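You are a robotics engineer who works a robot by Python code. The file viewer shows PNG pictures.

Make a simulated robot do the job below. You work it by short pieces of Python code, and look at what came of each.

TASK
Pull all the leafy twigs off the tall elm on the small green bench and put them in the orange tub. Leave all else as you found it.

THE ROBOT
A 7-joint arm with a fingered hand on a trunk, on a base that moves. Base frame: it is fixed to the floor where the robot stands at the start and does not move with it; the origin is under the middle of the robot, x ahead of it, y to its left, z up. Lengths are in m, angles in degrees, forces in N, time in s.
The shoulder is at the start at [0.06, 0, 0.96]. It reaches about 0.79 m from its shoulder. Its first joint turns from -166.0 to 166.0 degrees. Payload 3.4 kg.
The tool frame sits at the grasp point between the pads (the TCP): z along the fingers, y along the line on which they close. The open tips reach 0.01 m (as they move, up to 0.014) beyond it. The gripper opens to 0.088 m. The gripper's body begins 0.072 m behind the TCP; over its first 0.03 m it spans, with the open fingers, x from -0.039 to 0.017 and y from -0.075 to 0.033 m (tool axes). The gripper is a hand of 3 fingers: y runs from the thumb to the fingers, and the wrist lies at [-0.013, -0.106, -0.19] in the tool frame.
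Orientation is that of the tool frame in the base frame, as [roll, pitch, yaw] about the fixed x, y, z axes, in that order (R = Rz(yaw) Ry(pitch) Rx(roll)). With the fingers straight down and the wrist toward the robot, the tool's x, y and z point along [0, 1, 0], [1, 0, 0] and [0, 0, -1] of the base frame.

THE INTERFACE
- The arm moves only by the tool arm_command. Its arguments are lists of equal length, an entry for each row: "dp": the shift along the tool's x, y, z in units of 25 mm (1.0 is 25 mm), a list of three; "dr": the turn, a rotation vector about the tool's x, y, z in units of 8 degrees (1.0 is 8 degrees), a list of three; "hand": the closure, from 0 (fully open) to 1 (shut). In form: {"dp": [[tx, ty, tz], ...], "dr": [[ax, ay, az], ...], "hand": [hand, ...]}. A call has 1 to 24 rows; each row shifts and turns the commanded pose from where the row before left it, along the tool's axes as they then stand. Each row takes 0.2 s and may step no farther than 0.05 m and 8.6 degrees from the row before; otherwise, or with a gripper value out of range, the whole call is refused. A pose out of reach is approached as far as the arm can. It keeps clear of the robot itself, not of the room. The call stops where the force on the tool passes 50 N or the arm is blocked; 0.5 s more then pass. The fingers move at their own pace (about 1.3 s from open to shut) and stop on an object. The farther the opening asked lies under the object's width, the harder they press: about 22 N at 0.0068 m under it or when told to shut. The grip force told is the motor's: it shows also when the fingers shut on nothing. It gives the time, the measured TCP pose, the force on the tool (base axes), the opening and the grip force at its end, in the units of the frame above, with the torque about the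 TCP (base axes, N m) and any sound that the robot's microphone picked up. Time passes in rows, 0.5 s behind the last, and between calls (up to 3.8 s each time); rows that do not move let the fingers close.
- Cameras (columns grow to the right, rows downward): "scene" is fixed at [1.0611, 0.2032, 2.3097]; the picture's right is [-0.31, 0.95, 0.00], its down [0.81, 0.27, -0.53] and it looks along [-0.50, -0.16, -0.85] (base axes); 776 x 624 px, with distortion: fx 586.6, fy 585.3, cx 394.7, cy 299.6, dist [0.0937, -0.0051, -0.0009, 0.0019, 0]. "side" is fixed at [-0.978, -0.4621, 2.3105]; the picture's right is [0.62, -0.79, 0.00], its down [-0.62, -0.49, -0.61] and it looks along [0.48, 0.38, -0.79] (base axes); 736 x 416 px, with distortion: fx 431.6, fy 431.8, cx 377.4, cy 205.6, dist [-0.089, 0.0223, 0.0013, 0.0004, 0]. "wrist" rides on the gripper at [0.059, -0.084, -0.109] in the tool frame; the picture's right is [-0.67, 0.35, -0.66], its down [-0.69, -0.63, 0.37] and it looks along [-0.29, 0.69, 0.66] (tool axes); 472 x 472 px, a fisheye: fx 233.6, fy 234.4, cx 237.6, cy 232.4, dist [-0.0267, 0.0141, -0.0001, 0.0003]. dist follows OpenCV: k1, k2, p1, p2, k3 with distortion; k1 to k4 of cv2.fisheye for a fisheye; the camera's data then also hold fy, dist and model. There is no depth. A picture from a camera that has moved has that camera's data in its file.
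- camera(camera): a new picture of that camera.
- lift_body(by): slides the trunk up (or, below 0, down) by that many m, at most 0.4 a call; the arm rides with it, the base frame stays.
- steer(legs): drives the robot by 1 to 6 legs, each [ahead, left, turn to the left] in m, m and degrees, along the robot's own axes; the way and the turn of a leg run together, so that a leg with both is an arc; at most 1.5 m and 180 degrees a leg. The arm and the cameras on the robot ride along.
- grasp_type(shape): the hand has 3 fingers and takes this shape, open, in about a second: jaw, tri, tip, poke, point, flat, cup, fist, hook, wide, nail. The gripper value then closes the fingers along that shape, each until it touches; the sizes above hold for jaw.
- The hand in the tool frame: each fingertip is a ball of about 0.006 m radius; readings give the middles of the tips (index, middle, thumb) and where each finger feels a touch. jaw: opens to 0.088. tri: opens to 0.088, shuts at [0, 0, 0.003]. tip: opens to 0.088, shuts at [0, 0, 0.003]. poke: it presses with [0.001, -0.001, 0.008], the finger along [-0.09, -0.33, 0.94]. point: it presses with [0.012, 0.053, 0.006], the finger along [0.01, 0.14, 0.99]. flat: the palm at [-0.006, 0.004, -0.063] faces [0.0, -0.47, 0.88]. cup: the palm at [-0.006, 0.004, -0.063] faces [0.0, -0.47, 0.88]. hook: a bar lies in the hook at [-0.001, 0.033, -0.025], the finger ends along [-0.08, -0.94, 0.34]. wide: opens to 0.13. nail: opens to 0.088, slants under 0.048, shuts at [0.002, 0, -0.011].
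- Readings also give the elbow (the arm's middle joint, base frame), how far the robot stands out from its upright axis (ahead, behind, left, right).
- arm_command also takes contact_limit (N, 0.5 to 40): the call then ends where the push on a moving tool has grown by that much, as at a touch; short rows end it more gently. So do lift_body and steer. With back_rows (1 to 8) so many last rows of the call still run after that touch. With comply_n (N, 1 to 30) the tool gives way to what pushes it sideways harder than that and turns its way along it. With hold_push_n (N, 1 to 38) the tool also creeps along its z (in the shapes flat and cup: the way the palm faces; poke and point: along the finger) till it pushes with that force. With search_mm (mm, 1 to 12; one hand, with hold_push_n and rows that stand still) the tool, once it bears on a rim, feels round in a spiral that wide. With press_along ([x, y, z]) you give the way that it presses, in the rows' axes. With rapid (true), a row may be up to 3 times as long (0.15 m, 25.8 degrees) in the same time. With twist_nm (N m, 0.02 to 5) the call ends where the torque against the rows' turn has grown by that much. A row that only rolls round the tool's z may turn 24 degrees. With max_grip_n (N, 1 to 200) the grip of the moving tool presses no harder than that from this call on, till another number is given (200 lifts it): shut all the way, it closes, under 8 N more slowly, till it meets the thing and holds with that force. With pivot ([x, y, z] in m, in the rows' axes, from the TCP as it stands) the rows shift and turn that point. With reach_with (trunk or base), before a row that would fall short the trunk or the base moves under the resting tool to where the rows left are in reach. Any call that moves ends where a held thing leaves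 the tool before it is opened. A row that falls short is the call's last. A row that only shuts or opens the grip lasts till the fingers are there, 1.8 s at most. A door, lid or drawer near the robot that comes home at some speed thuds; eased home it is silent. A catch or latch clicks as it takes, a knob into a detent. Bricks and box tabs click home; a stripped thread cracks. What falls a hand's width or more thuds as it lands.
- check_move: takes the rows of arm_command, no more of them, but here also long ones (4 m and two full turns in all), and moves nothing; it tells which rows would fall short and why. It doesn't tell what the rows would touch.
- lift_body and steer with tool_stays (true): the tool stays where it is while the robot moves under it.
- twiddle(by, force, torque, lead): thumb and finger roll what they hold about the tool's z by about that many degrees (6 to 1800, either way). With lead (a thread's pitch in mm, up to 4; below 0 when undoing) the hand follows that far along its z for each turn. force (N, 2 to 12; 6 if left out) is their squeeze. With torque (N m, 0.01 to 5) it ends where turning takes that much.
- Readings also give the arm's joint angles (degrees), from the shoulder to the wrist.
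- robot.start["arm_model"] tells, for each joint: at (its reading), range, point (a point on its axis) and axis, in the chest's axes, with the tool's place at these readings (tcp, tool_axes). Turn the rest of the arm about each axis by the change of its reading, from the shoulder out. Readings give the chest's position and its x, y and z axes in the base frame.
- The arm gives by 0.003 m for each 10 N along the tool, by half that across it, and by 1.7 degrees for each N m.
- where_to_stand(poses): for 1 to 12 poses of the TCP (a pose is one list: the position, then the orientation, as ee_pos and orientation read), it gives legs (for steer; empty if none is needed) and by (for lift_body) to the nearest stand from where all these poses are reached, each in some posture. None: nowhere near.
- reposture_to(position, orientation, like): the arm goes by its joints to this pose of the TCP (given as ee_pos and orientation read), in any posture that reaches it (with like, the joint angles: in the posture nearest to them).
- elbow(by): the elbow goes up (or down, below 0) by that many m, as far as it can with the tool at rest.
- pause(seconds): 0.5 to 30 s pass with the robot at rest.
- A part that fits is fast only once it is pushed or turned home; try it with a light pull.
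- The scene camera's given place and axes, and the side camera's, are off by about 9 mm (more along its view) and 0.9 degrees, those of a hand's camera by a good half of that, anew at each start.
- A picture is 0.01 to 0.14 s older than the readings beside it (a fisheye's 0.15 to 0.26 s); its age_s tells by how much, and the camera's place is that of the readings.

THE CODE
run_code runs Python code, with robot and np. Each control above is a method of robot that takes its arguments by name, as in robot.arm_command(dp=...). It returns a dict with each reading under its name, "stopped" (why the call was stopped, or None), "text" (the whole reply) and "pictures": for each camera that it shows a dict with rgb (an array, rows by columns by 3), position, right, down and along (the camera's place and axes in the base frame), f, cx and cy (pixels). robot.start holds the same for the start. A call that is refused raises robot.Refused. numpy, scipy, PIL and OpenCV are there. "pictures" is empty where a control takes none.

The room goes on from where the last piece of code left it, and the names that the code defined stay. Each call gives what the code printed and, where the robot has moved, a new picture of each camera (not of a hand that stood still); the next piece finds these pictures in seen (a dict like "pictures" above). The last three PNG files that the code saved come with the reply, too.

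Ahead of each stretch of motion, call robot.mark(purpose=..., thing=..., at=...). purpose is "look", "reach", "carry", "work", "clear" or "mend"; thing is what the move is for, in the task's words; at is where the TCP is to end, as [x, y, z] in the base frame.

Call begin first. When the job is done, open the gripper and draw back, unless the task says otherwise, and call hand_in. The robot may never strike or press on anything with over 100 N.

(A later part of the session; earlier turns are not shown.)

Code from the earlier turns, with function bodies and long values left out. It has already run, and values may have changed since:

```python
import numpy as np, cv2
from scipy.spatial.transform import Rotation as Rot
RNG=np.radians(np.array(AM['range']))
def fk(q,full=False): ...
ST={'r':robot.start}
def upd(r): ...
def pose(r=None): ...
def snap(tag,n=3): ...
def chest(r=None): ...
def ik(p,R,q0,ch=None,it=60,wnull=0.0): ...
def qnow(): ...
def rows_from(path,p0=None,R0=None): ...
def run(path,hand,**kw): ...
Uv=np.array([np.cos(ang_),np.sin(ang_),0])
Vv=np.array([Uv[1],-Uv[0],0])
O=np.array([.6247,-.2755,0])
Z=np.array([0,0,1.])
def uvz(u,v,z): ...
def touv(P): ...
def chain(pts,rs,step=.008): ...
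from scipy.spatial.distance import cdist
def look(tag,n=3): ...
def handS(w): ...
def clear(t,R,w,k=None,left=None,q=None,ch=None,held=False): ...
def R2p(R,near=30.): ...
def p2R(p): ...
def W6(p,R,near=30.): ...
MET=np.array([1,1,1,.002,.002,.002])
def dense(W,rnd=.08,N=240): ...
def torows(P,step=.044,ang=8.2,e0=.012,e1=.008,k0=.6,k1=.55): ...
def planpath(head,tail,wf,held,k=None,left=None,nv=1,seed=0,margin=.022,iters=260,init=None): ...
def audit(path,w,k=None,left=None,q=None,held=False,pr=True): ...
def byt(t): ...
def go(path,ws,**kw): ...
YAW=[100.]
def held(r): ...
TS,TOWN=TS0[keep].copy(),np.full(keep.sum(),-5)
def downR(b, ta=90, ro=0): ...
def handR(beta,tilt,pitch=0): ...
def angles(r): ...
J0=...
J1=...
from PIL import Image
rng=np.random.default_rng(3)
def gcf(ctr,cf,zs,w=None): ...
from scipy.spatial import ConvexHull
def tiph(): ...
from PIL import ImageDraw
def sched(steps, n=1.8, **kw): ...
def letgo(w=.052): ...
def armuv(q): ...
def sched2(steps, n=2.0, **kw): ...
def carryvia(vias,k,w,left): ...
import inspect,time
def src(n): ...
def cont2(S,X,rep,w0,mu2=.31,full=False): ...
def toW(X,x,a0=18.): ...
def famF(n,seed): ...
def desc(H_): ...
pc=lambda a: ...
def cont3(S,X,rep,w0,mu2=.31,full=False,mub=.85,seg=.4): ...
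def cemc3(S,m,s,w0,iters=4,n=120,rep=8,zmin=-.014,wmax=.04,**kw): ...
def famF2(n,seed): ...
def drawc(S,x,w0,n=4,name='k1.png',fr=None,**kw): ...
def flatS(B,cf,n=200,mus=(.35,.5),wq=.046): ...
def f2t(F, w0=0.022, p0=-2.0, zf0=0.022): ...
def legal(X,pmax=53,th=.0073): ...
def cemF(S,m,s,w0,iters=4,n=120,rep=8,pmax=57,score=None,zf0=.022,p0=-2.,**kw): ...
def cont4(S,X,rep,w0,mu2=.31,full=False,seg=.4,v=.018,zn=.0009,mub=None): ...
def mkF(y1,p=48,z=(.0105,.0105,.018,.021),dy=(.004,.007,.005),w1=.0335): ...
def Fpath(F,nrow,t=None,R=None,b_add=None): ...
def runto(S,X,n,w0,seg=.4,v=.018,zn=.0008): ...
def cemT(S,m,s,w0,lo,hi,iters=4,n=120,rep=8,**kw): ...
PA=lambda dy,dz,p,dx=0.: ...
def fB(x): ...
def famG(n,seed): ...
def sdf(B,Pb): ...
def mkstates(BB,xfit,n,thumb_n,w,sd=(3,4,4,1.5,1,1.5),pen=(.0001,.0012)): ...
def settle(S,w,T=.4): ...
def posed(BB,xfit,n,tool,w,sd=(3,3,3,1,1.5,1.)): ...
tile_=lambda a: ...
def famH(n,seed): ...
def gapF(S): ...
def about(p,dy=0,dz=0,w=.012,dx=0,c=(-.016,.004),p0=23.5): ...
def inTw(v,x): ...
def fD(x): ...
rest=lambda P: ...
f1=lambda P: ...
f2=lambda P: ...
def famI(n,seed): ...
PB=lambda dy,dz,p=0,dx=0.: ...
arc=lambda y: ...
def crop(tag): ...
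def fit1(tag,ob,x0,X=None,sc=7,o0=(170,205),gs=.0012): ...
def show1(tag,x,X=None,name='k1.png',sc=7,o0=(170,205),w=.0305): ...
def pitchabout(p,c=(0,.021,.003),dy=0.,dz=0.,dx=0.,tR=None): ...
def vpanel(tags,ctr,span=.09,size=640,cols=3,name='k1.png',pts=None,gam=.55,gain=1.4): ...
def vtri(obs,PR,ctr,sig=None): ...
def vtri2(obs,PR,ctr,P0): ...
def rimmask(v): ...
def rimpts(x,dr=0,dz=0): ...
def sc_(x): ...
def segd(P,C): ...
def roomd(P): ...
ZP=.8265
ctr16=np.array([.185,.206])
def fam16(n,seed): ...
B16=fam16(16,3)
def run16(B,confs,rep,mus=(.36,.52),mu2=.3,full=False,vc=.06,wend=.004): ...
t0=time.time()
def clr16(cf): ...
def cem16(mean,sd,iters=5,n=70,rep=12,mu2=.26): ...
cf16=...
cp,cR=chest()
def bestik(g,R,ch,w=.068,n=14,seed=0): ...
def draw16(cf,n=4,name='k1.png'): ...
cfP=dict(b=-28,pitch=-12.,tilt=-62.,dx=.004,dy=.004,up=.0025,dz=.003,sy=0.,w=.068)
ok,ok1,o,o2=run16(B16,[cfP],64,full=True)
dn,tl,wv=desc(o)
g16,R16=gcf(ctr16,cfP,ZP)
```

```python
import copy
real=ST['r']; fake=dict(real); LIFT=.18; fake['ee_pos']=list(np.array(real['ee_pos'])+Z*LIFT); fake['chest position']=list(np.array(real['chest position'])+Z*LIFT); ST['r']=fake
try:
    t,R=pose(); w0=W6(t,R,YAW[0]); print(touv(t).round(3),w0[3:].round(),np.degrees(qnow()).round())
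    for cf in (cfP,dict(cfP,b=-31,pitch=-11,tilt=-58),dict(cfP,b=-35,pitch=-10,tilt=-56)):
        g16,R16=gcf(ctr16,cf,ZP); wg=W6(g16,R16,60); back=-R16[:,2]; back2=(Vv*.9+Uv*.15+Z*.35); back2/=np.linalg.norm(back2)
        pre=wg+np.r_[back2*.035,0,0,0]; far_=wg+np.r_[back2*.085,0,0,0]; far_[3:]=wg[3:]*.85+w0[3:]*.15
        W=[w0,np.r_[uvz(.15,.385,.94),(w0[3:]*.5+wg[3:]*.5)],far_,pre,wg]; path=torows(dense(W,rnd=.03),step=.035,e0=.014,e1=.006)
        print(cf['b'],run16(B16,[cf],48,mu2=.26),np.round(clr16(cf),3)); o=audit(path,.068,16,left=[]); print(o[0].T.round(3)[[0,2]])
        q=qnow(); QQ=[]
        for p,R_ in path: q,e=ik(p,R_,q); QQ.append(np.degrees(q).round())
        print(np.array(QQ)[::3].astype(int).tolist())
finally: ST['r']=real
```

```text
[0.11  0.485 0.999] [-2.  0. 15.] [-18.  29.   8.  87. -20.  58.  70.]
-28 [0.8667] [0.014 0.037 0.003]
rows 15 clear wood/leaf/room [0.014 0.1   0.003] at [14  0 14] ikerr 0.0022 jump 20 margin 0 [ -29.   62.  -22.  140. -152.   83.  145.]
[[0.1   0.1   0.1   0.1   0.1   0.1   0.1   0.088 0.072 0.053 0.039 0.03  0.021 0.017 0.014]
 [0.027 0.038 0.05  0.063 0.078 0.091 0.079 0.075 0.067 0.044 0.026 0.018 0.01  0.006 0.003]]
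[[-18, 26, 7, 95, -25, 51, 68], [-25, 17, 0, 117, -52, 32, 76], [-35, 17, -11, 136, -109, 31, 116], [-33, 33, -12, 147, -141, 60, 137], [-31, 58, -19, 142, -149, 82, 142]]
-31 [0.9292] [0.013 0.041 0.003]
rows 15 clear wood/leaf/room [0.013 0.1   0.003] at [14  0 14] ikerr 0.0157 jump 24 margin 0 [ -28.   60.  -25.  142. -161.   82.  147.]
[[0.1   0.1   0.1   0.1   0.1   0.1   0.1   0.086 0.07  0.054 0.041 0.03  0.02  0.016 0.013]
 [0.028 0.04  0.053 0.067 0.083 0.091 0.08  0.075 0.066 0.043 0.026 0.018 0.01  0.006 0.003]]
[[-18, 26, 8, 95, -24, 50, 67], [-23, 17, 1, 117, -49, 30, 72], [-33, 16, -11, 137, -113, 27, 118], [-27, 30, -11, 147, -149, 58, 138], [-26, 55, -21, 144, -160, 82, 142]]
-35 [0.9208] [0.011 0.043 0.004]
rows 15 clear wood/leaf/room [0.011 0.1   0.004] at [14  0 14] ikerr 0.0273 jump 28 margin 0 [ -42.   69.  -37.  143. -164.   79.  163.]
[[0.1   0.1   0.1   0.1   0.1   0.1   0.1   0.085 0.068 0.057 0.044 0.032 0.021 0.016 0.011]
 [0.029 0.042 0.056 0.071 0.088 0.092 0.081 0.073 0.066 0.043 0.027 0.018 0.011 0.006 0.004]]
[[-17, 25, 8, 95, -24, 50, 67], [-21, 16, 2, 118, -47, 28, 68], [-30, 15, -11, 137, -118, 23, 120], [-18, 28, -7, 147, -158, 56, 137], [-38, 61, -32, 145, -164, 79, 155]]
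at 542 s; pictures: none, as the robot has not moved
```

```python
import inspect
from PIL import Image
for c in ['scene','side']:
    r=robot.camera(camera=c)
    im=Image.fromarray(r['pictures'][c]['rgb'])
    im=im.resize((im.width*2,im.height*2),Image.LANCZOS)
    im.save(f'{c}_now.png')
print(uvz(0,0,0),uvz(1,0,0)-uvz(0,0,0),uvz(0,1,0)-uvz(0,0,0))
import dis
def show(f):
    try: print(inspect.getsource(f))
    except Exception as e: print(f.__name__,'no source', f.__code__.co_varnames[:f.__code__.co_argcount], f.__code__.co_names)
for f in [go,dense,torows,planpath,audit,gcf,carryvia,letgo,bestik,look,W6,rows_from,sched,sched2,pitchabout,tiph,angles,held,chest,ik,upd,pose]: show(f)
```

```text
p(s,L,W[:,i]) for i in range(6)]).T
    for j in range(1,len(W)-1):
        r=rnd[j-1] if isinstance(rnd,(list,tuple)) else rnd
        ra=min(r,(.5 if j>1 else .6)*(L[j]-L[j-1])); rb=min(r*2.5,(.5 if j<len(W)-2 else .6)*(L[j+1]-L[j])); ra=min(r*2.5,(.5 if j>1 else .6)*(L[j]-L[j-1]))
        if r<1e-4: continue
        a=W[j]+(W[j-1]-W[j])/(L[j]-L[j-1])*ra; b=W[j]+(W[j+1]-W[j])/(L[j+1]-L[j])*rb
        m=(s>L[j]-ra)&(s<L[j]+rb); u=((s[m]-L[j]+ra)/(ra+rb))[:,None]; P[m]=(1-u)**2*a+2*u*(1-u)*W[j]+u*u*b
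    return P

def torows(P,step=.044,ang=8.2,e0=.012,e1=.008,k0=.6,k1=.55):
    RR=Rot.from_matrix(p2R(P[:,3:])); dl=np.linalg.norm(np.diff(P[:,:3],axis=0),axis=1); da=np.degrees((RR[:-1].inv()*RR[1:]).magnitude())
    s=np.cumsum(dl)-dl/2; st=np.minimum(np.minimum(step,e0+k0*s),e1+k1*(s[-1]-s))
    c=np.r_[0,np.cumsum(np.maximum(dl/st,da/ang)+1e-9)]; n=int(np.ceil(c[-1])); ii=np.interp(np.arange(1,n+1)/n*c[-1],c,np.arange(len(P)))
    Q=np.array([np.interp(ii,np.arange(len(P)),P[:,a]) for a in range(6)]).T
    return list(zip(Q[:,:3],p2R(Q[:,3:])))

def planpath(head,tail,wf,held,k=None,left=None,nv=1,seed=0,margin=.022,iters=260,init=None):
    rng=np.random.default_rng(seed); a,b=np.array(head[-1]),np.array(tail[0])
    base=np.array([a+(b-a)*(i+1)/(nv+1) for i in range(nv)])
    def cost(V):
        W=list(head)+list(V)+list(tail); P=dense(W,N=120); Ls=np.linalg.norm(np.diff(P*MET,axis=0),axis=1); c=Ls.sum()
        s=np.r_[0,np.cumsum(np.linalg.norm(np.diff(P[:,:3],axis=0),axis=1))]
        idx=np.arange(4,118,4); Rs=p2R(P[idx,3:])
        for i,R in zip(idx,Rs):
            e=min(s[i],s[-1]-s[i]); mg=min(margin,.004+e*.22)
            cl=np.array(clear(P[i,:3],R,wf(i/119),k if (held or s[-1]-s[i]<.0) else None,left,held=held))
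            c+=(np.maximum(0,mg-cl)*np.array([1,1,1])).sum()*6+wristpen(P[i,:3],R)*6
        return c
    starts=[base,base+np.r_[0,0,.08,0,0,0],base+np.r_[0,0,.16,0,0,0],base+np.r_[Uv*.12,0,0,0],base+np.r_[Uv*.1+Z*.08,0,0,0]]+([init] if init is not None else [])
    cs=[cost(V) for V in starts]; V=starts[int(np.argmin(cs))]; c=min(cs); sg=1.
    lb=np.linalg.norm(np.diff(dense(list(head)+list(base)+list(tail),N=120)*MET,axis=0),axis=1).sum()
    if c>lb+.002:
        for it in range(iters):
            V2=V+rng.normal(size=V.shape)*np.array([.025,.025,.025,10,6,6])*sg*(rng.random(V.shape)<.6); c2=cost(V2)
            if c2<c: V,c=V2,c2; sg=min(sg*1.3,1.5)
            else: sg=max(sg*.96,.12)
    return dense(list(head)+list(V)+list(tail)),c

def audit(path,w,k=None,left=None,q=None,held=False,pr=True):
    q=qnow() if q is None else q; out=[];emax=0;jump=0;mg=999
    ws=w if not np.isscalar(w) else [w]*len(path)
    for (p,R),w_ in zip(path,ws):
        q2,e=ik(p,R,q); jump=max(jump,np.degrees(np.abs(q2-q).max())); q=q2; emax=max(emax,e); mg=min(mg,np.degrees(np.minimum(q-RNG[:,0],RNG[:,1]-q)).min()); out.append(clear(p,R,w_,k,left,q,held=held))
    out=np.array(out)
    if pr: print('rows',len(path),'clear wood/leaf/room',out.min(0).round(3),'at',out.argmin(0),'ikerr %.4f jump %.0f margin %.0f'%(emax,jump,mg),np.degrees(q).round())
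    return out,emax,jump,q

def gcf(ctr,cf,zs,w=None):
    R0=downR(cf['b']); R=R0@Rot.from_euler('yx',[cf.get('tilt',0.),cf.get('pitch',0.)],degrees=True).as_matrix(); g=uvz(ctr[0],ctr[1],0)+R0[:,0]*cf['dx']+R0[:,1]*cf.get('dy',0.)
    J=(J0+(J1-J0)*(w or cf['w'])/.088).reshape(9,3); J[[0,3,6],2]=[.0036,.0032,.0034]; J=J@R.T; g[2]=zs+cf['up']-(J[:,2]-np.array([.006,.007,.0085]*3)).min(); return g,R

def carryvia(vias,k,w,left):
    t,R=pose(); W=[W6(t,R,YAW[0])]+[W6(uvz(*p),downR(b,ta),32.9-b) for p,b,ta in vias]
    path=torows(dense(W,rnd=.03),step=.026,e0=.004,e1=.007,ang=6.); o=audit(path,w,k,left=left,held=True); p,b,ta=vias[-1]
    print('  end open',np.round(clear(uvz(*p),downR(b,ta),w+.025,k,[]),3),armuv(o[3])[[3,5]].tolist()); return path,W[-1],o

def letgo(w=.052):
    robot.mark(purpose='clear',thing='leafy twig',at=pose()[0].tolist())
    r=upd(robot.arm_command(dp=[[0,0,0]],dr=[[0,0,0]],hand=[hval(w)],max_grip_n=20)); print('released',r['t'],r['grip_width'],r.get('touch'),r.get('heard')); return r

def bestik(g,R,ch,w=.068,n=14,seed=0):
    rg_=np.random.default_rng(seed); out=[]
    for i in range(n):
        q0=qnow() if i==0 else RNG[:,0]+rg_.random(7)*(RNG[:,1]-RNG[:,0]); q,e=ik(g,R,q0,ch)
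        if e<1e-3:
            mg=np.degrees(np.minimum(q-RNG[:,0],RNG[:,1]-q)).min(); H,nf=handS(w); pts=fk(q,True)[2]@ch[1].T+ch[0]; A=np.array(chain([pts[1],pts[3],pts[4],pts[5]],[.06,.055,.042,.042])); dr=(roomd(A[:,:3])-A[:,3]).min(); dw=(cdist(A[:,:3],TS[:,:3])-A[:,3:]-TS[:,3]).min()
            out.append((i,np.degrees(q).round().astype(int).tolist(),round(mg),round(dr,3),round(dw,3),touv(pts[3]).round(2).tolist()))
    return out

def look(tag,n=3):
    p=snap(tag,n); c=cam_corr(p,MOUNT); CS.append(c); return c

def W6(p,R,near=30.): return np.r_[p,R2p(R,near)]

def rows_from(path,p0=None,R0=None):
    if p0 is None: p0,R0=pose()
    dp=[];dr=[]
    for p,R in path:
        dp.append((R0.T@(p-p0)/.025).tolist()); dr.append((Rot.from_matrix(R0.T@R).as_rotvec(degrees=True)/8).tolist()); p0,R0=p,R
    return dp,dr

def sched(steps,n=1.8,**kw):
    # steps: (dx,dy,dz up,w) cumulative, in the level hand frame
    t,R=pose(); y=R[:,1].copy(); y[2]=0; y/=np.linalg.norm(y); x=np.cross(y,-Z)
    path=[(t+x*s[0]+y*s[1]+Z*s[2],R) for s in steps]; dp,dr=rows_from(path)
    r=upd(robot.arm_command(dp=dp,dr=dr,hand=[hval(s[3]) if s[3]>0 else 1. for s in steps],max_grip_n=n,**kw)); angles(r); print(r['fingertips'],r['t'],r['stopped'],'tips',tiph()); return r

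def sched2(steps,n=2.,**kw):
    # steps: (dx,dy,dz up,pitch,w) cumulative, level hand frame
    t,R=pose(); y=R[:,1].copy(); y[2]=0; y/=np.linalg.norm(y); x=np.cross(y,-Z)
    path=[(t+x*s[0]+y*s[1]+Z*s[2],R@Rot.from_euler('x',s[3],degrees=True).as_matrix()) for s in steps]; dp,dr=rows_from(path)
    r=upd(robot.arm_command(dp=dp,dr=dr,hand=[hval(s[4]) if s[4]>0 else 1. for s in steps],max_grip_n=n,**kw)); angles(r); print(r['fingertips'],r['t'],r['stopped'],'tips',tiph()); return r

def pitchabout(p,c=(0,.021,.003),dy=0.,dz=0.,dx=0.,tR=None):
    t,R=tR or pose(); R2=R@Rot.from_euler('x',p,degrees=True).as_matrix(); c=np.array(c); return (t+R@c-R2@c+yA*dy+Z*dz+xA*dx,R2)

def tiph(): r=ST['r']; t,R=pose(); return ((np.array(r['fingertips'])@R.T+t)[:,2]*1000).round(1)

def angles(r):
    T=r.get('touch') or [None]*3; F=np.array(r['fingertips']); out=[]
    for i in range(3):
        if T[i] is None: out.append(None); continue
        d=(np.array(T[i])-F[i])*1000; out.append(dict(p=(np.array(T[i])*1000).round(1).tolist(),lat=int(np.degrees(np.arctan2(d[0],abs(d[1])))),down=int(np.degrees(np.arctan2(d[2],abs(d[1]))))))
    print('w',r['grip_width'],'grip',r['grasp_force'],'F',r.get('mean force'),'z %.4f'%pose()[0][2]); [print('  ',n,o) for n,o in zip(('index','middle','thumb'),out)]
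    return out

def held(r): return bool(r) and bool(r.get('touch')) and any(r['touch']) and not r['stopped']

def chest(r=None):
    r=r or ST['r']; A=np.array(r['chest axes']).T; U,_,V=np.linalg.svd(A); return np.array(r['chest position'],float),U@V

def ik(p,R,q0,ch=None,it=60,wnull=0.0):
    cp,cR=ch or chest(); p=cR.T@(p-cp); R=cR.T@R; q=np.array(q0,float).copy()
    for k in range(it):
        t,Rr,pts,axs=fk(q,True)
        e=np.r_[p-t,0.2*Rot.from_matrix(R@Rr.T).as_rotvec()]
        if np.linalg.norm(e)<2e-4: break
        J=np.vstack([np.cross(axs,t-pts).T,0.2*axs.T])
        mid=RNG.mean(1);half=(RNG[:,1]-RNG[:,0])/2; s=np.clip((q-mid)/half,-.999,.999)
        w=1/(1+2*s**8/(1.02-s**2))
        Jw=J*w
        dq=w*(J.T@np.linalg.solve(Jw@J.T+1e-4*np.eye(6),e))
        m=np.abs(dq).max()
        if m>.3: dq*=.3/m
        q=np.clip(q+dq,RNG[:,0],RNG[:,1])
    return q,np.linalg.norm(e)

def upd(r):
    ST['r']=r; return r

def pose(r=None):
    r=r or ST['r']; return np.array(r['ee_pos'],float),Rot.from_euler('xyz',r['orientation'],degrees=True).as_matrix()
at 542 s; pictures: scene_now.png, side_now.png
```

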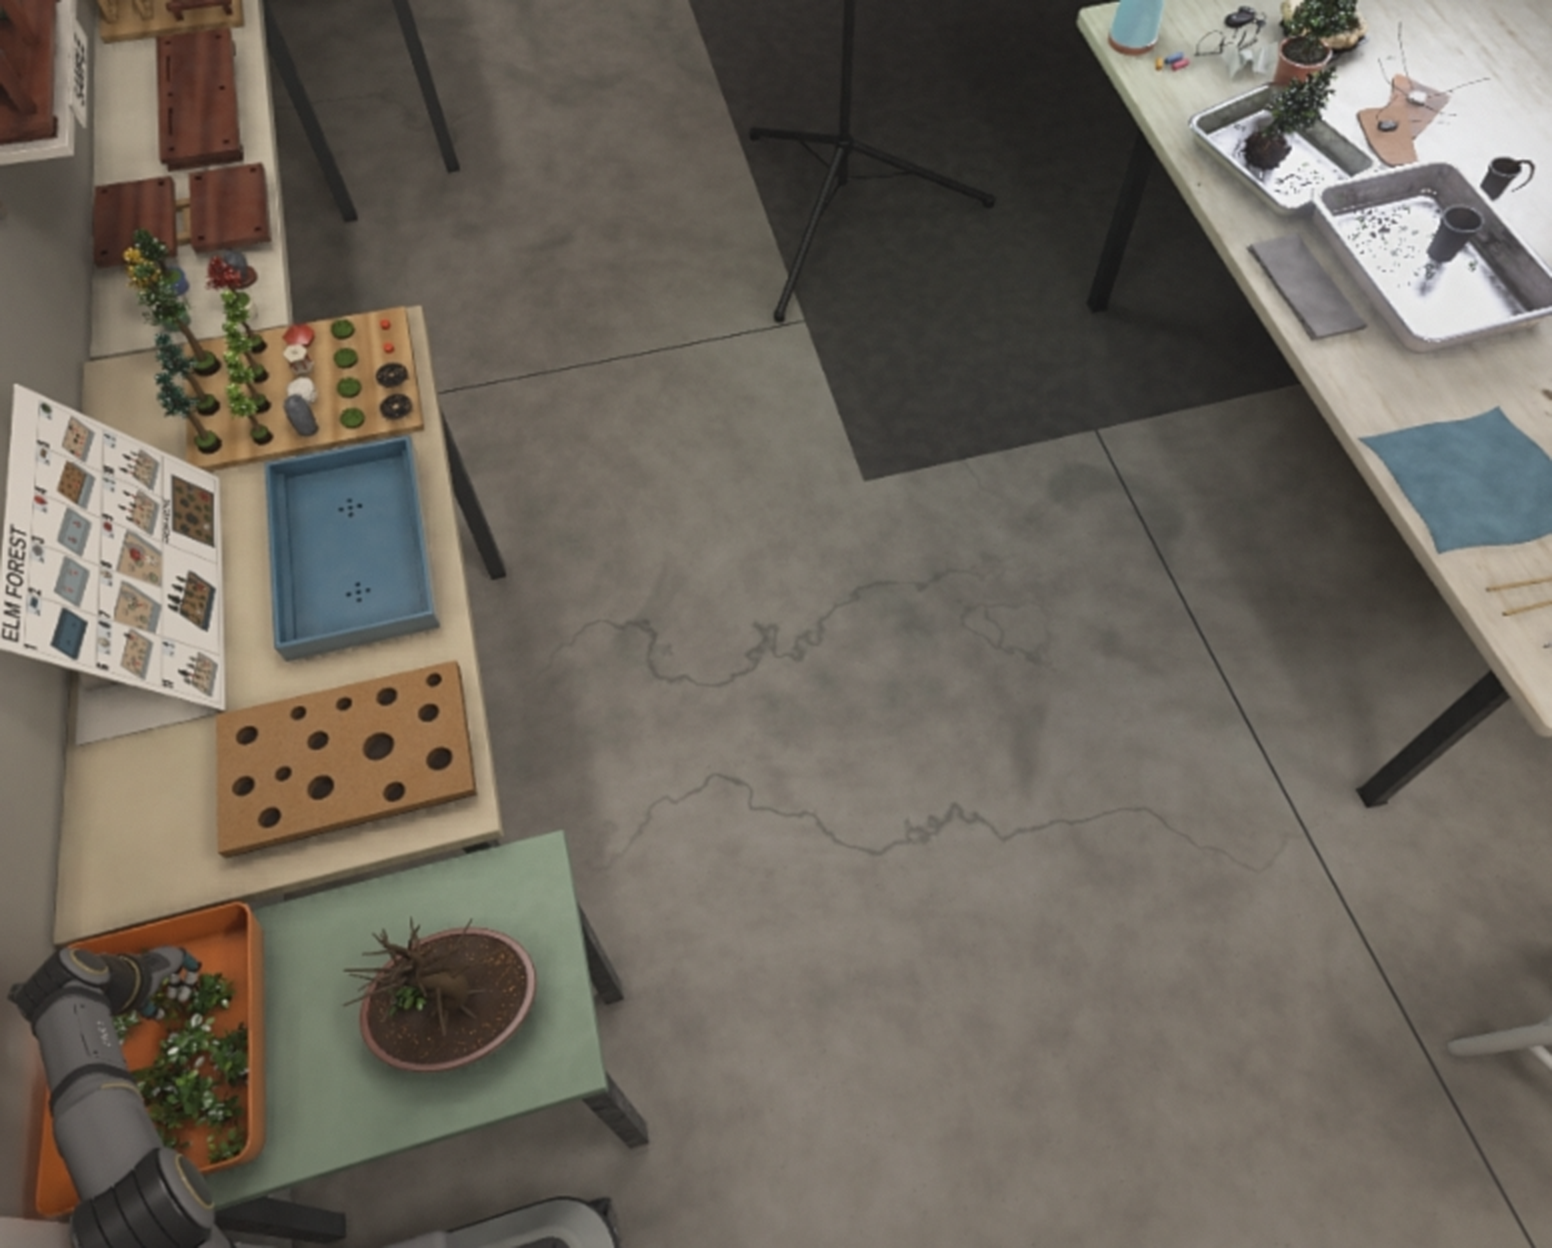

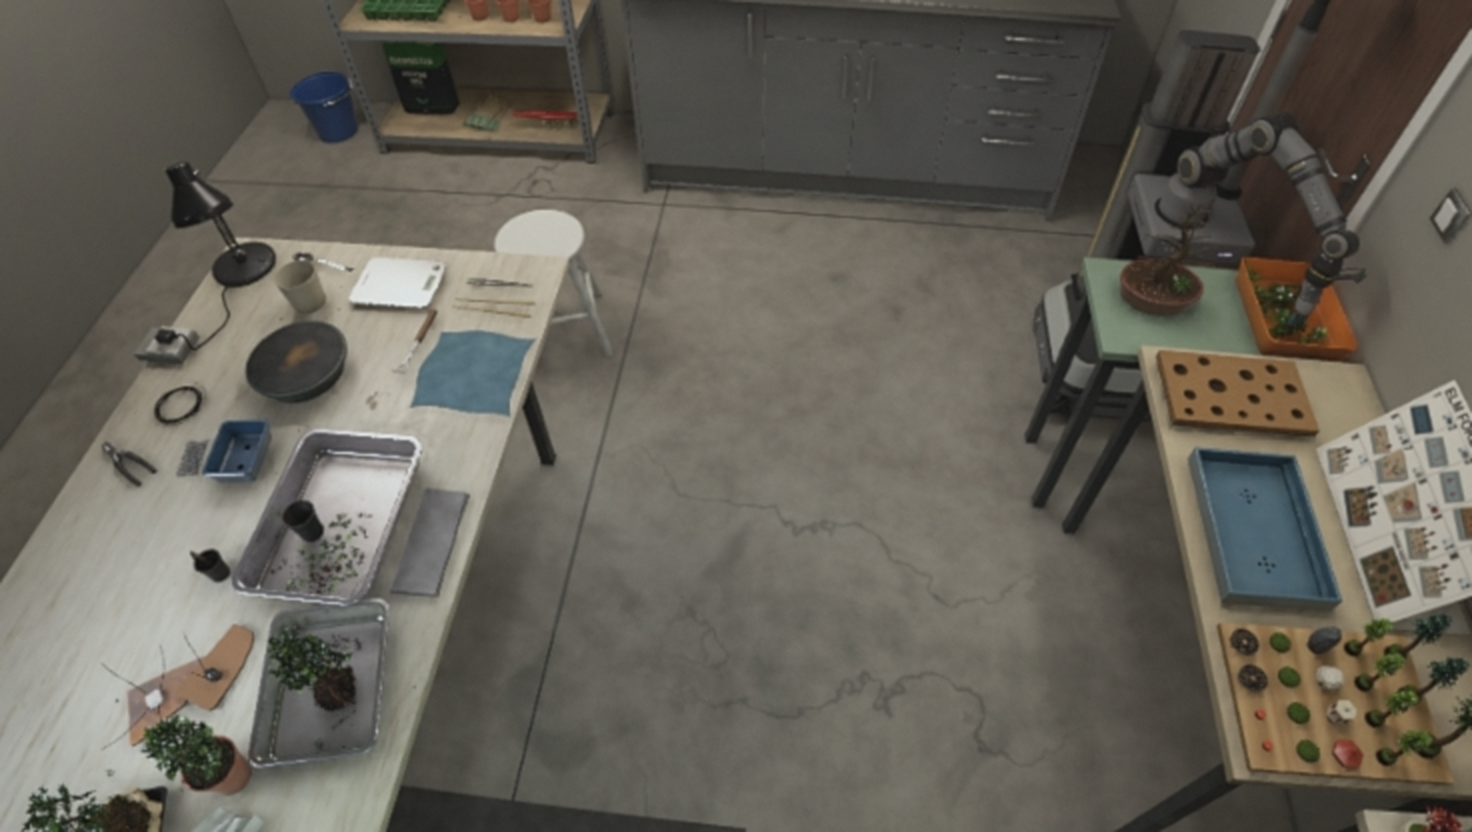

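```python
import cv2
r=robot.camera(camera='side'); P=r['pictures']['side']
def rayside(px,py):
    K=np.array([[431.6,0,377.4],[0,431.8,205.6],[0,0,1]]); d=np.array([-0.089,0.0223,0.0013,0.0004,0])
    xy=cv2.undistortPoints(np.array([[[px,py]]],float),K,d)[0,0]
    v=np.array(P['right'])*xy[0]+np.array(P['down'])*xy[1]+np.array(P['along']); return np.array(P['position']),v/np.linalg.norm(v)
def onz(px,py,z):
    o,v=rayside(px,py); return touv(o+v*(z-o[2])/v[2])
for n,p,z in [('cab foot R',(1052/2,216/2),0),('cab foot L',(647/2,191/2),0),('cab top R',(1117/2,22/2),.9),('bench corner',(1086/2,259/2),.761),('bench corner2',(1100/2,358/2),.761),('handle',(1365/2,160/2),1.05),('handle',(1345/2,180/2),1.05)]:
    print(n,onz(*p,z).round(3))
im=Image.fromarray(P['rgb']).crop((500,0,736,230)).resize((944,920),Image.LANCZOS); im=Image.fromarray((255*(np.array(im)/255.)**.7).astype(np.uint8)); im.save('k1.png')
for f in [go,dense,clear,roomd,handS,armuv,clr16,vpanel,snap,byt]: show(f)
print(cfP, ctr16, ZP)
```

```text
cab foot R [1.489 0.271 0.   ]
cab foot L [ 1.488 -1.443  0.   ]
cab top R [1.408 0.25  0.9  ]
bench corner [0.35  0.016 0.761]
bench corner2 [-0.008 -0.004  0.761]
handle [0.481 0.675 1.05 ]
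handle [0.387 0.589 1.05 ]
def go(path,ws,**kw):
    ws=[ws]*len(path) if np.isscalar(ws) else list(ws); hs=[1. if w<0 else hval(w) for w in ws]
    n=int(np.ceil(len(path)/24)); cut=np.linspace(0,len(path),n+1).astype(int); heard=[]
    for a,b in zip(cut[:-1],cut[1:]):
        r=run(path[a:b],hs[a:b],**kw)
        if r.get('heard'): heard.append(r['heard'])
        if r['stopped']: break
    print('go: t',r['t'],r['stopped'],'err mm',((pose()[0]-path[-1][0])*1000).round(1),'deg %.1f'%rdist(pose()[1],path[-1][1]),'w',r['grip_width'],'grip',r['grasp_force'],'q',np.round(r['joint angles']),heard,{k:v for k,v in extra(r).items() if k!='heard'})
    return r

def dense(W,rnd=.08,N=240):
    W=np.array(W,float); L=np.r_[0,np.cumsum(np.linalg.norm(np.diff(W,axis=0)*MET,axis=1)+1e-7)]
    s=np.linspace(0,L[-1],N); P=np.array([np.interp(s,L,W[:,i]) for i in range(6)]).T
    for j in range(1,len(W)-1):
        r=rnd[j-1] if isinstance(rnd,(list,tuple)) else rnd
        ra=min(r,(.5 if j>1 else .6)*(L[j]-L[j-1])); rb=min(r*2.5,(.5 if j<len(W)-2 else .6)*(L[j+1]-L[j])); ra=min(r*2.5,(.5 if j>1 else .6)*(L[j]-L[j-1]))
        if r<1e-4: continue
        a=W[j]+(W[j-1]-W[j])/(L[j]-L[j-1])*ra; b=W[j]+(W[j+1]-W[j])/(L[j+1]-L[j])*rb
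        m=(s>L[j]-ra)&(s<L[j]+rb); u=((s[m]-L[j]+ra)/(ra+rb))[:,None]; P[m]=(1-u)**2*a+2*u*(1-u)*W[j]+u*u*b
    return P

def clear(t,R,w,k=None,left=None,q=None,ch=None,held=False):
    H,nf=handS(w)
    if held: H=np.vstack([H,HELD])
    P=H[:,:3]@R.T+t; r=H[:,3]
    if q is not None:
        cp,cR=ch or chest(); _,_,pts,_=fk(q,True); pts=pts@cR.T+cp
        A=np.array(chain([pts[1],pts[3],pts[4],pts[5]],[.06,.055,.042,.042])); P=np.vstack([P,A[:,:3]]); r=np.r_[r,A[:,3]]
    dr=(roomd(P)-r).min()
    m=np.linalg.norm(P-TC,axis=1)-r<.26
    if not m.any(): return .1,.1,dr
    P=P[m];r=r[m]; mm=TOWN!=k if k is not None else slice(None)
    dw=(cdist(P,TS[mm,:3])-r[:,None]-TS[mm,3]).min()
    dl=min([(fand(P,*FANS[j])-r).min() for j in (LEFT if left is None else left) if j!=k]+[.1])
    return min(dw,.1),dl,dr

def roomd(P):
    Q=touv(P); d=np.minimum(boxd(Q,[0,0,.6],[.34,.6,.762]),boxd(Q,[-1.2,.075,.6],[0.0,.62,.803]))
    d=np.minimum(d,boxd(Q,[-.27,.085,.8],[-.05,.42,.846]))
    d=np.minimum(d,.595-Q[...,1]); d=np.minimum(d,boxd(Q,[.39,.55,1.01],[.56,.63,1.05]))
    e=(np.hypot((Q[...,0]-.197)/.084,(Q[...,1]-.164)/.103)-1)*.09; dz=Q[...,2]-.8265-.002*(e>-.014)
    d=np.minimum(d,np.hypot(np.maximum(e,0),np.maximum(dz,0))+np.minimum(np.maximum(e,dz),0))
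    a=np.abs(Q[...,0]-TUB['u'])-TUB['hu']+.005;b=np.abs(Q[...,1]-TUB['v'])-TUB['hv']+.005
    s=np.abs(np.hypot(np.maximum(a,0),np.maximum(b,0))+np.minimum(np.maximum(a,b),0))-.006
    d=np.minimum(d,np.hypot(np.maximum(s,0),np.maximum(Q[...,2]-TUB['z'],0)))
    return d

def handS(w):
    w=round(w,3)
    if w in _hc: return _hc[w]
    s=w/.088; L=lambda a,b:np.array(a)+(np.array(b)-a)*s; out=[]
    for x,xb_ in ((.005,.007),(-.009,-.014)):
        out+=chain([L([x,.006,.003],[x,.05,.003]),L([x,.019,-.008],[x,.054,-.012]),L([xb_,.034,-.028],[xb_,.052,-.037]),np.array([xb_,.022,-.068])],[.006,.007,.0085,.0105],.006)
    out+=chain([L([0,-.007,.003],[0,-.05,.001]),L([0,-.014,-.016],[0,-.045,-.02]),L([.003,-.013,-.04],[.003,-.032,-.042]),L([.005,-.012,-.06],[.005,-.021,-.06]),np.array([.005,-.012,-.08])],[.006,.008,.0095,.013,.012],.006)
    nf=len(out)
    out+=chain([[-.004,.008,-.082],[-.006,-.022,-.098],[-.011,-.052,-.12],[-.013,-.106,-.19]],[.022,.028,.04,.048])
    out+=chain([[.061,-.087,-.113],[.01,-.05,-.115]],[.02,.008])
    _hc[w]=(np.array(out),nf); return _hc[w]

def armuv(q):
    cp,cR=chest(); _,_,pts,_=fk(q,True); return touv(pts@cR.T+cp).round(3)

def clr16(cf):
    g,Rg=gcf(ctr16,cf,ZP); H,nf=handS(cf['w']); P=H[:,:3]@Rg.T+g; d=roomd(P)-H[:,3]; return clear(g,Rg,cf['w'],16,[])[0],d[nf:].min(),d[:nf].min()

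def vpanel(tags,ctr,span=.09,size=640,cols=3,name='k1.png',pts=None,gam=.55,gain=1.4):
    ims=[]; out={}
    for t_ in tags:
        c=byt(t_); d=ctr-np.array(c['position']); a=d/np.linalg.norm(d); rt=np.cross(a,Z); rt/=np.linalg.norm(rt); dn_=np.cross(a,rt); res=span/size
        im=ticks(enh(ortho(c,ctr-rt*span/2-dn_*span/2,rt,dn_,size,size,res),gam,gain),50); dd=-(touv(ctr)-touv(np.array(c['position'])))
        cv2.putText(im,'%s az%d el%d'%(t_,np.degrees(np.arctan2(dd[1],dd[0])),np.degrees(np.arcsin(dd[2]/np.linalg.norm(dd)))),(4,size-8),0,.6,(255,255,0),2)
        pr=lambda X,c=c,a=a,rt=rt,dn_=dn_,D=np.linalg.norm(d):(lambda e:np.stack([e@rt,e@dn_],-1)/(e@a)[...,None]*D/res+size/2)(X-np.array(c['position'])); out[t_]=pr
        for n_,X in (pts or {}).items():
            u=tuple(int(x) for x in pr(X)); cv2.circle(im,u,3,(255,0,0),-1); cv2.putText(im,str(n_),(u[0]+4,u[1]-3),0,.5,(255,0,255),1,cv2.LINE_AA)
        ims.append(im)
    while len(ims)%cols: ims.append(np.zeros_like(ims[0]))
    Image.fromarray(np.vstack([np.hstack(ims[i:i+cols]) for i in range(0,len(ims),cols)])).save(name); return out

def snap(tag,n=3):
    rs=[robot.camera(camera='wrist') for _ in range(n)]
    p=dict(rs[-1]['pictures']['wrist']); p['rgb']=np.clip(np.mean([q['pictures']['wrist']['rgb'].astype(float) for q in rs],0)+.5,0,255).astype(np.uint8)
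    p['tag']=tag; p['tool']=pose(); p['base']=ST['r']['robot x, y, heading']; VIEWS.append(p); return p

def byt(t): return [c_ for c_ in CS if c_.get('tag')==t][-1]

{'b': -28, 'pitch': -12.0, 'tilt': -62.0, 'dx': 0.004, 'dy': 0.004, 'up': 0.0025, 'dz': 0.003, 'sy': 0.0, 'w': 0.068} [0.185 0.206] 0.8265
at 542 s; pictures: k1.png
```

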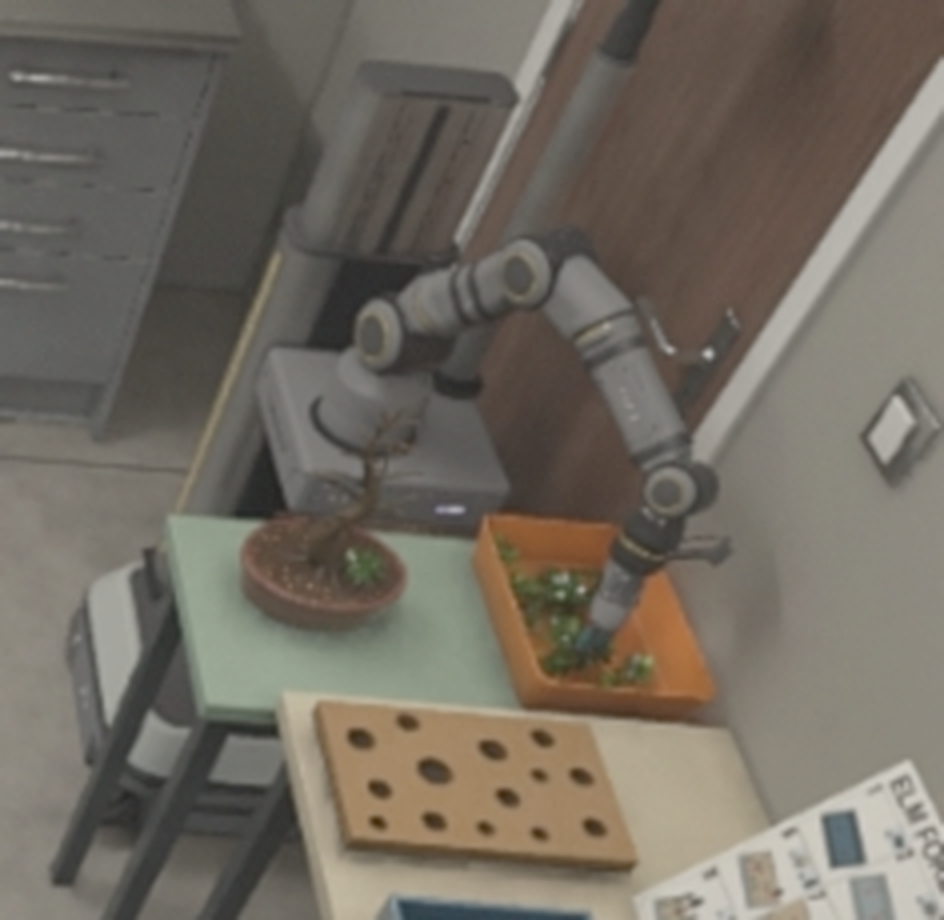

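```python
import copy
g16,R16=gcf(ctr16,cfP,ZP); print(touv(g16).round(4),R2p(R16,60).round(1))
Uv_=uvz(1,0,0)-uvz(0,0,0); Vv_=uvz(0,1,0)-uvz(0,0,0)
back2=.15*Uv_+.9*Vv_+.35*Z; back2/=np.linalg.norm(back2)
print('axes in uvz', [np.array([a@Uv_,a@Vv_,a[2]]).round(2).tolist() for a in R16.T])
real=ST['r']
def fake(du,dz,dv=0):
    f=copy.deepcopy({k:v for k,v in real.items() if k!='pictures'}); f['chest position']=(np.array(real['chest position'])+Uv_*du+Vv_*dv+Z*dz).tolist()
    ST['r']=f; q,e=ik(*pose(),np.radians(real['joint angles'])); f['joint angles']=np.degrees(q).tolist(); return e
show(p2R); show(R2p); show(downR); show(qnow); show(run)
def inpath():
    t,R=pose(); p16=R2p(R16,60)
    W=[W6(t,R,YAW[0]),W6(t+Z*.075-Vv_*.02+Uv_*.01,downR(25,68),8),np.r_[uvz(.15,.385,.94),.35*R2p(downR(20,68),13)+.65*p16],np.r_[g16+back2*.085,p16],np.r_[g16+back2*.035,p16],np.r_[g16,p16]]
    return torows(dense(W,rnd=.03),step=.03,e0=.008,e1=.006,ang=7.5)
try:
    for du,dz in [(.1,0),(.1,.1),(.15,0),(.15,.05),(.15,.1),(.2,0),(.2,.05),(.25,0)]:
        e=fake(du,dz); print(du,dz,'e',round(e,4),np.round(ST['r']['joint angles'])); o=audit(inpath(),.068,16,[]); print('   elbow/wrist',armuv(o[3])[[3,5]].tolist())
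finally: ST['r']=real
```

```text
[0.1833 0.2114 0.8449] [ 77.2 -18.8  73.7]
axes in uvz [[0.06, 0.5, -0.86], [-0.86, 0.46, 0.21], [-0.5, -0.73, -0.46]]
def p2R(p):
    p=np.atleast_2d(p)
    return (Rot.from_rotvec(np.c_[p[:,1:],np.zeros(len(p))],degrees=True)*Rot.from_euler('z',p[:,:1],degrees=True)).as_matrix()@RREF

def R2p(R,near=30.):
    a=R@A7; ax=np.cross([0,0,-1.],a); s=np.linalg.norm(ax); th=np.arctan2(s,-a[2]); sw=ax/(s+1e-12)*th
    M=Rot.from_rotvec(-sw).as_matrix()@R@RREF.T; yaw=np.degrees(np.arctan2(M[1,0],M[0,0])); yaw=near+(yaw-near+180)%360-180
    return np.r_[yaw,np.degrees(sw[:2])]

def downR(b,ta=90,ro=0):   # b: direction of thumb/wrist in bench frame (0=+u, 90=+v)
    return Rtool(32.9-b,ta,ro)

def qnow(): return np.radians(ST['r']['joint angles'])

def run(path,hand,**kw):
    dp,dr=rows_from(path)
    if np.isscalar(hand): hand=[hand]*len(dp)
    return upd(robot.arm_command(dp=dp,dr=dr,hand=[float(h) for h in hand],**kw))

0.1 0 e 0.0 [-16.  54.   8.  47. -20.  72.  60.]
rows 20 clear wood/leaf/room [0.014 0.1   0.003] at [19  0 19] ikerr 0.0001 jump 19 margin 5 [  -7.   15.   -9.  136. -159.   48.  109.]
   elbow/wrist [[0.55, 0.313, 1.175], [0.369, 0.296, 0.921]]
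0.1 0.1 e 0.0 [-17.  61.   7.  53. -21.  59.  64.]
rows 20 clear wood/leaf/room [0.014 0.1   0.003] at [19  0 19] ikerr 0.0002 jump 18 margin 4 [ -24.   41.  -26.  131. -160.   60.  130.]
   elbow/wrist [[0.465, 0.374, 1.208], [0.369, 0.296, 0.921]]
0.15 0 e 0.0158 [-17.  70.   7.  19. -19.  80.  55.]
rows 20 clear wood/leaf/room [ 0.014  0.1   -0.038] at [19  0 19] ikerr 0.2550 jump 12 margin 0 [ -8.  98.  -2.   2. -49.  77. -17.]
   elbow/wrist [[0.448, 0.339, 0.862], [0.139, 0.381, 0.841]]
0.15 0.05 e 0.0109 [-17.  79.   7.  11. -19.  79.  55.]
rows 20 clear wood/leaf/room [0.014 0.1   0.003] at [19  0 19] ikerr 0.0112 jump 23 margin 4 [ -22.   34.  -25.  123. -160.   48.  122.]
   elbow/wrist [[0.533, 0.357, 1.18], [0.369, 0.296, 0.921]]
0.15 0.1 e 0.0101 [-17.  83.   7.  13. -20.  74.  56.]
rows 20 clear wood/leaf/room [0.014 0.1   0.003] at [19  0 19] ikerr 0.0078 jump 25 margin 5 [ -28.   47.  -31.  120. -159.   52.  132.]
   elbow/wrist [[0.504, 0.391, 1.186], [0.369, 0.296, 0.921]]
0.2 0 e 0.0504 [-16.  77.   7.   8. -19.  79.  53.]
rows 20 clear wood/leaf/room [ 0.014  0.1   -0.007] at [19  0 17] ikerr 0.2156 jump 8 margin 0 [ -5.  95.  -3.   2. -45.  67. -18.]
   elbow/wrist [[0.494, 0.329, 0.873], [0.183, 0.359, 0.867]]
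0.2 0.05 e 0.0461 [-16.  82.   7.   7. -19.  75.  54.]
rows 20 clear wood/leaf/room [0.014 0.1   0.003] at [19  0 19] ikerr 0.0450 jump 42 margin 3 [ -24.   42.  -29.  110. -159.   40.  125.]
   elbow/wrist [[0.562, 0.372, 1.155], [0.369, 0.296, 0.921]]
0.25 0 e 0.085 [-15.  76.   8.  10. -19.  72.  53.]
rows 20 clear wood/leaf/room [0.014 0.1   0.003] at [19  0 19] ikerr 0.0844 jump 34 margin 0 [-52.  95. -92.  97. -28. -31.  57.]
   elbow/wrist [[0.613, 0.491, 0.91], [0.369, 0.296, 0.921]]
at 542 s; pictures: none, as the robot has not moved
```

```python
print(np.degrees(RNG).round())
def inpath2(start,near,vias):
    p16=R2p(R16,60); W=[W6(*start,near)]+vias+[np.r_[g16+back2*.085,p16],np.r_[g16+back2*.035,p16],np.r_[g16,p16]]
    return torows(dense(W,rnd=.03),step=.03,e0=.008,e1=.006,ang=7.5)
p16=R2p(R16,60)
def trace(path,q,pr=False):
    Q=[];E=[]
    for p,R in path:
        q,e=ik(p,R,q); Q.append(np.degrees(q)); E.append(e)
    return np.array(Q),np.array(E)
try:
    for du,dv,dz in [(.1,0,0),(.1,0,-.04),(.12,0,0),(.12,-.05,0),(.12,-.1,0),(.1,-.1,0),(.1,-.1,.1),(.1,-.15,0),(.08,-.1,.1),(.12,-.1,-.04)]:
        e=fake(du,dz,dv); P_=inpath(); Q,E=trace(P_,qnow()); mg=np.minimum(Q-np.degrees(RNG[:,0]),np.degrees(RNG[:,1])-Q).min(0).round()
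        print(du,dv,dz,'e %.4f %.4f'%(e,E.max()),Q[-1].round(),'margins',mg,'min|q6| %.0f'%np.abs(Q[:,5]).min())
    fake(.11,0); Q,E=trace(inpath(),qnow()); print(Q.round())
finally: ST['r']=real
```

```text
[[-164.  164.]
 [ -84.  118.]
 [-147.  147.]
 [   2.  147.]
 [-164.  164.]
 [-115.  115.]
 [-172.  172.]]
0.1 0 0 e 0.0000 0.0001 [  -7.   15.   -9.  136. -159.   48.  109.] margins [143.  66. 137.   9.   5.  42.  63.] min|q6| 33
0.1 0 -0.04 e 0.0000 0.0001 [  -5.    7.   -7.  136. -156.   40.  103.] margins [147.  65. 137.  10.   8.  34.  69.] min|q6| 34
0.12 0 0 e 0.0002 0.0002 [  -9.   18.  -12.  132. -158.   46.  109.] margins [140.  56. 135.  14.   6.  35.  63.] min|q6| 32
0.12 -0.05 0 e 0.0086 0.0082 [ -27.   19.  -20.  131. -146.   46.  106.] margins [127.  48. 127.  12.  18.  27.  66.] min|q6| 37
0.12 -0.1 0 e 0.0351 0.0317 [ -44.   22.  -29.  129. -134.   45.  102.] margins [112.  42. 118.   3.  30.  27.  70.] min|q6| 40
0.1 -0.1 0 e 0.0129 0.0108 [ -38.   18.  -21.  133. -134.   49.  100.] margins [119.  46. 126.  10.  30.  26.  72.] min|q6| 43
0.1 -0.1 0.1 e 0.0054 0.0035 [ -46.   43.  -27.  128. -137.   55.  122.] margins [110.  37. 120.  12.  27.  35.  50.] min|q6| 37
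0.1 -0.15 0 e 0.0288 0.0310 [ -55.   22.  -30.  129. -121.   48.   96.] margins [103.  44. 117.   0.  43.  23.  76.] min|q6| 46
0.08 -0.1 0.1 e 0.0001 0.0002 [ -42.   40.  -22.  133. -137.   59.  121.] margins [114.  50. 125.  14.  27.  46.  51.] min|q6| 40
0.12 -0.1 -0.04 e 0.0287 0.0317 [ -41.   13.  -25.  128. -129.   43.   91.] margins [116.  48. 122.   7.  35.  24.  81.] min|q6| 43
[[ -16.   57.    8.   40.  -19.   75.   57.]
 [ -15.   55.    9.   40.  -19.   76.   54.]
 [ -14.   49.   10.   45.  -20.   75.   49.]
 [ -13.   43.   10.   53.  -22.   70.   44.]
 [ -13.   37.   10.   61.  -24.   65.   40.]
 [ -13.   32.    9.   69.  -28.   59.   37.]
 [ -13.   27.    9.   76.  -32.   54.   36.]
 [ -14.   23.    7.   82.  -36.   48.   35.]
 [ -15.   19.    6.   89.  -43.   44.   35.]
 [ -17.   16.    4.   96.  -51.   39.   38.]
 [ -19.   12.    1.  103.  -62.   35.   43.]
 [ -21.   10.   -1.  110.  -76.   33.   52.]
 [ -22.    8.   -3.  117.  -94.   33.   64.]
 [ -22.    7.   -5.  125. -113.   36.   78.]
 [ -21.    8.   -6.  131. -128.   41.   89.]
 [ -18.   10.   -8.  135. -140.   46.   96.]
 [ -15.   12.  -10.  135. -148.   46.  102.]
 [ -12.   14.  -11.  135. -154.   46.  106.]
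 [  -9.   16.  -11.  134. -157.   46.  108.]
 [  -8.   16.  -10.  134. -159.   47.  109.]]
at 542 s; pictures: none, as the robot has not moved
```

```python
t,R=pose()
W=[W6(t,R,YAW[0]),W6(t+Z*.05,R,YAW[0]),W6(uvz(.075,.45,.93),downR(18,66),15)]
pl=torows(dense(W,rnd=.03),step=.035,e0=.008,e1=.01); wl=np.linspace(.017,.068,len(pl)); wl[:3]=.017
o=audit(pl,wl,16,[]); print(armuv(o[3]))
qe=o[3]
try:
    for s in np.linspace(0,1,5):
        du,dv=.11*s,-.05*s
        f=copy.deepcopy({k:v for k,v in real.items() if k!='pictures'}); sh=Uv_*du+Vv_*dv
        f['chest position']=(np.array(real['chest position'])+sh).tolist(); f['ee_pos']=(pl[-1][0]+sh).tolist(); f['orientation']=Rot.from_matrix(pl[-1][1]).as_euler('xyz',degrees=True).tolist(); f['joint angles']=np.degrees(qe).tolist(); ST['r']=f
        print(s,np.round(clear(*pose(),.068,16,[],qe),3))
    P_=inpath2(pose(),15,[np.r_[uvz(.17,.35,.915),.25*R2p(downR(18,66),15)+.75*p16]]); o=audit(P_,.068,16,[]); Q,E=trace(P_,qnow()); print(Q.round()); print(o[0].round(3).T)
finally: ST['r']=real
```

```text
rows 6 clear wood/leaf/room [0.1   0.1   0.018] at [0 0 0] ikerr 0.0001 jump 10 margin 40 [ -9.  30.  12.  66. -14.  75.  40.]
[[0.549 0.307 0.779]
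 [0.549 0.307 0.932]
 [0.51  0.313 1.   ]
 [0.392 0.34  1.14 ]
 [0.295 0.371 1.165]
 [0.097 0.444 1.146]
 [0.082 0.439 1.078]]
0.0 [0.1   0.1   0.057]
0.25 [0.1   0.1   0.069]
0.5 [0.1   0.1   0.068]
0.75 [0.1   0.1   0.067]
1.0 [0.1   0.1   0.067]
rows 17 clear wood/leaf/room [0.014 0.1   0.003] at [16  0 16] ikerr 0.0002 jump 14 margin 14 [ -14.   16.   -7.  133. -146.   49.  102.]
[[ -10.   27.   12.   71.  -18.   69.   37.]
 [ -10.   23.   12.   77.  -21.   63.   35.]
 [ -11.   21.   11.   82.  -25.   57.   34.]
 [ -12.   18.   11.   87.  -31.   52.   34.]
 [ -14.   16.   10.   92.  -37.   48.   35.]
 [ -15.   14.    8.   97.  -45.   43.   38.]
 [ -18.   12.    7.  102.  -54.   40.   42.]
 [ -20.   11.    5.  107.  -66.   38.   48.]
 [ -22.   10.    4.  111.  -78.   37.   56.]
 [ -23.   10.    2.  116.  -92.   38.   65.]
 [ -24.   10.    1.  122. -106.   42.   74.]
 [ -23.   11.   -0.  129. -119.   47.   83.]
 [ -22.   12.   -2.  132. -129.   50.   90.]
 [ -19.   14.   -4.  133. -136.   49.   95.]
 [ -17.   15.   -6.  133. -141.   49.   99.]
 [ -15.   16.   -6.  133. -144.   49.  101.]
 [ -14.   16.   -7.  133. -146.   49.  102.]]
[[0.1   0.1   0.1   0.1   0.1   0.1   0.1   0.093 0.084 0.075 0.068 0.055 0.04  0.03  0.021 0.017 0.014]
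 [0.1   0.1   0.1   0.1   0.1   0.1   0.1   0.1   0.1   0.1   0.1   0.1   0.1   0.1   0.1   0.1   0.1  ]
 [0.068 0.07  0.071 0.072 0.073 0.073 0.073 0.072 0.071 0.068 0.043 0.021 0.025 0.017 0.01  0.006 0.003]]
at 542 s; pictures: none, as the robot has not moved
```

```python
robot.mark(purpose='mend',thing='leafy twig fallen into the pot',at=g16.tolist())
r=go(pl,wl,max_grip_n=20); YAW[0]=15
if not r['stopped']:
    r=upd(robot.steer(legs=[[-.11,-.05,0]])); print(r['text'])
    print(touv(pose()[0]), touv(chest()[0]))
```

```text
go: t 543.6 None err mm [ 0.1 -0.  -0.2] deg 0.4 w 0.0687 grip 0.1 q [-10.  30.  12.  65. -14.  75.  39.] [] {}
t: 545.0
ee_pos: [0.9941, -0.5119, 0.9311]
orientation: [-155.9, 0.3, -75.1]
wrist_force: [-0.9, -0.7, 0.3]
torque: [0.04, 0.02, -0.01]
grip_width: 0.0697
grasp_force: 0.1
shape: jaw
fingertips: [[0.0051, 0.04, 0.0029], [-0.0097, 0.0402, 0.0028], [-0.0006, -0.041, 0.0029]]
joint angles: [-9.7, 30.2, 11.7, 65.2, -14.2, 75.2, 39.5]
elbow: [1.1998, -0.2475, 1.1372]
trunk travel left (down, up): [-0.404, 0.186]
robot x, y, heading: [1.3663, -0.1013, -147.2]
stands out: [0.597, 0.27, 0.277, 0.266]
chest position: [1.3649, -0.103, 0.9312]
chest axes: [[-0.8414, -0.5404, 0.0002], [0.5404, -0.8414, -0.0007], [0.0006, -0.0005, 1.0]]
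[0.1817 0.3991 0.9311] [0.7152 0.2572 0.9312]
at 545 s; pictures: scene, wrist, side
```

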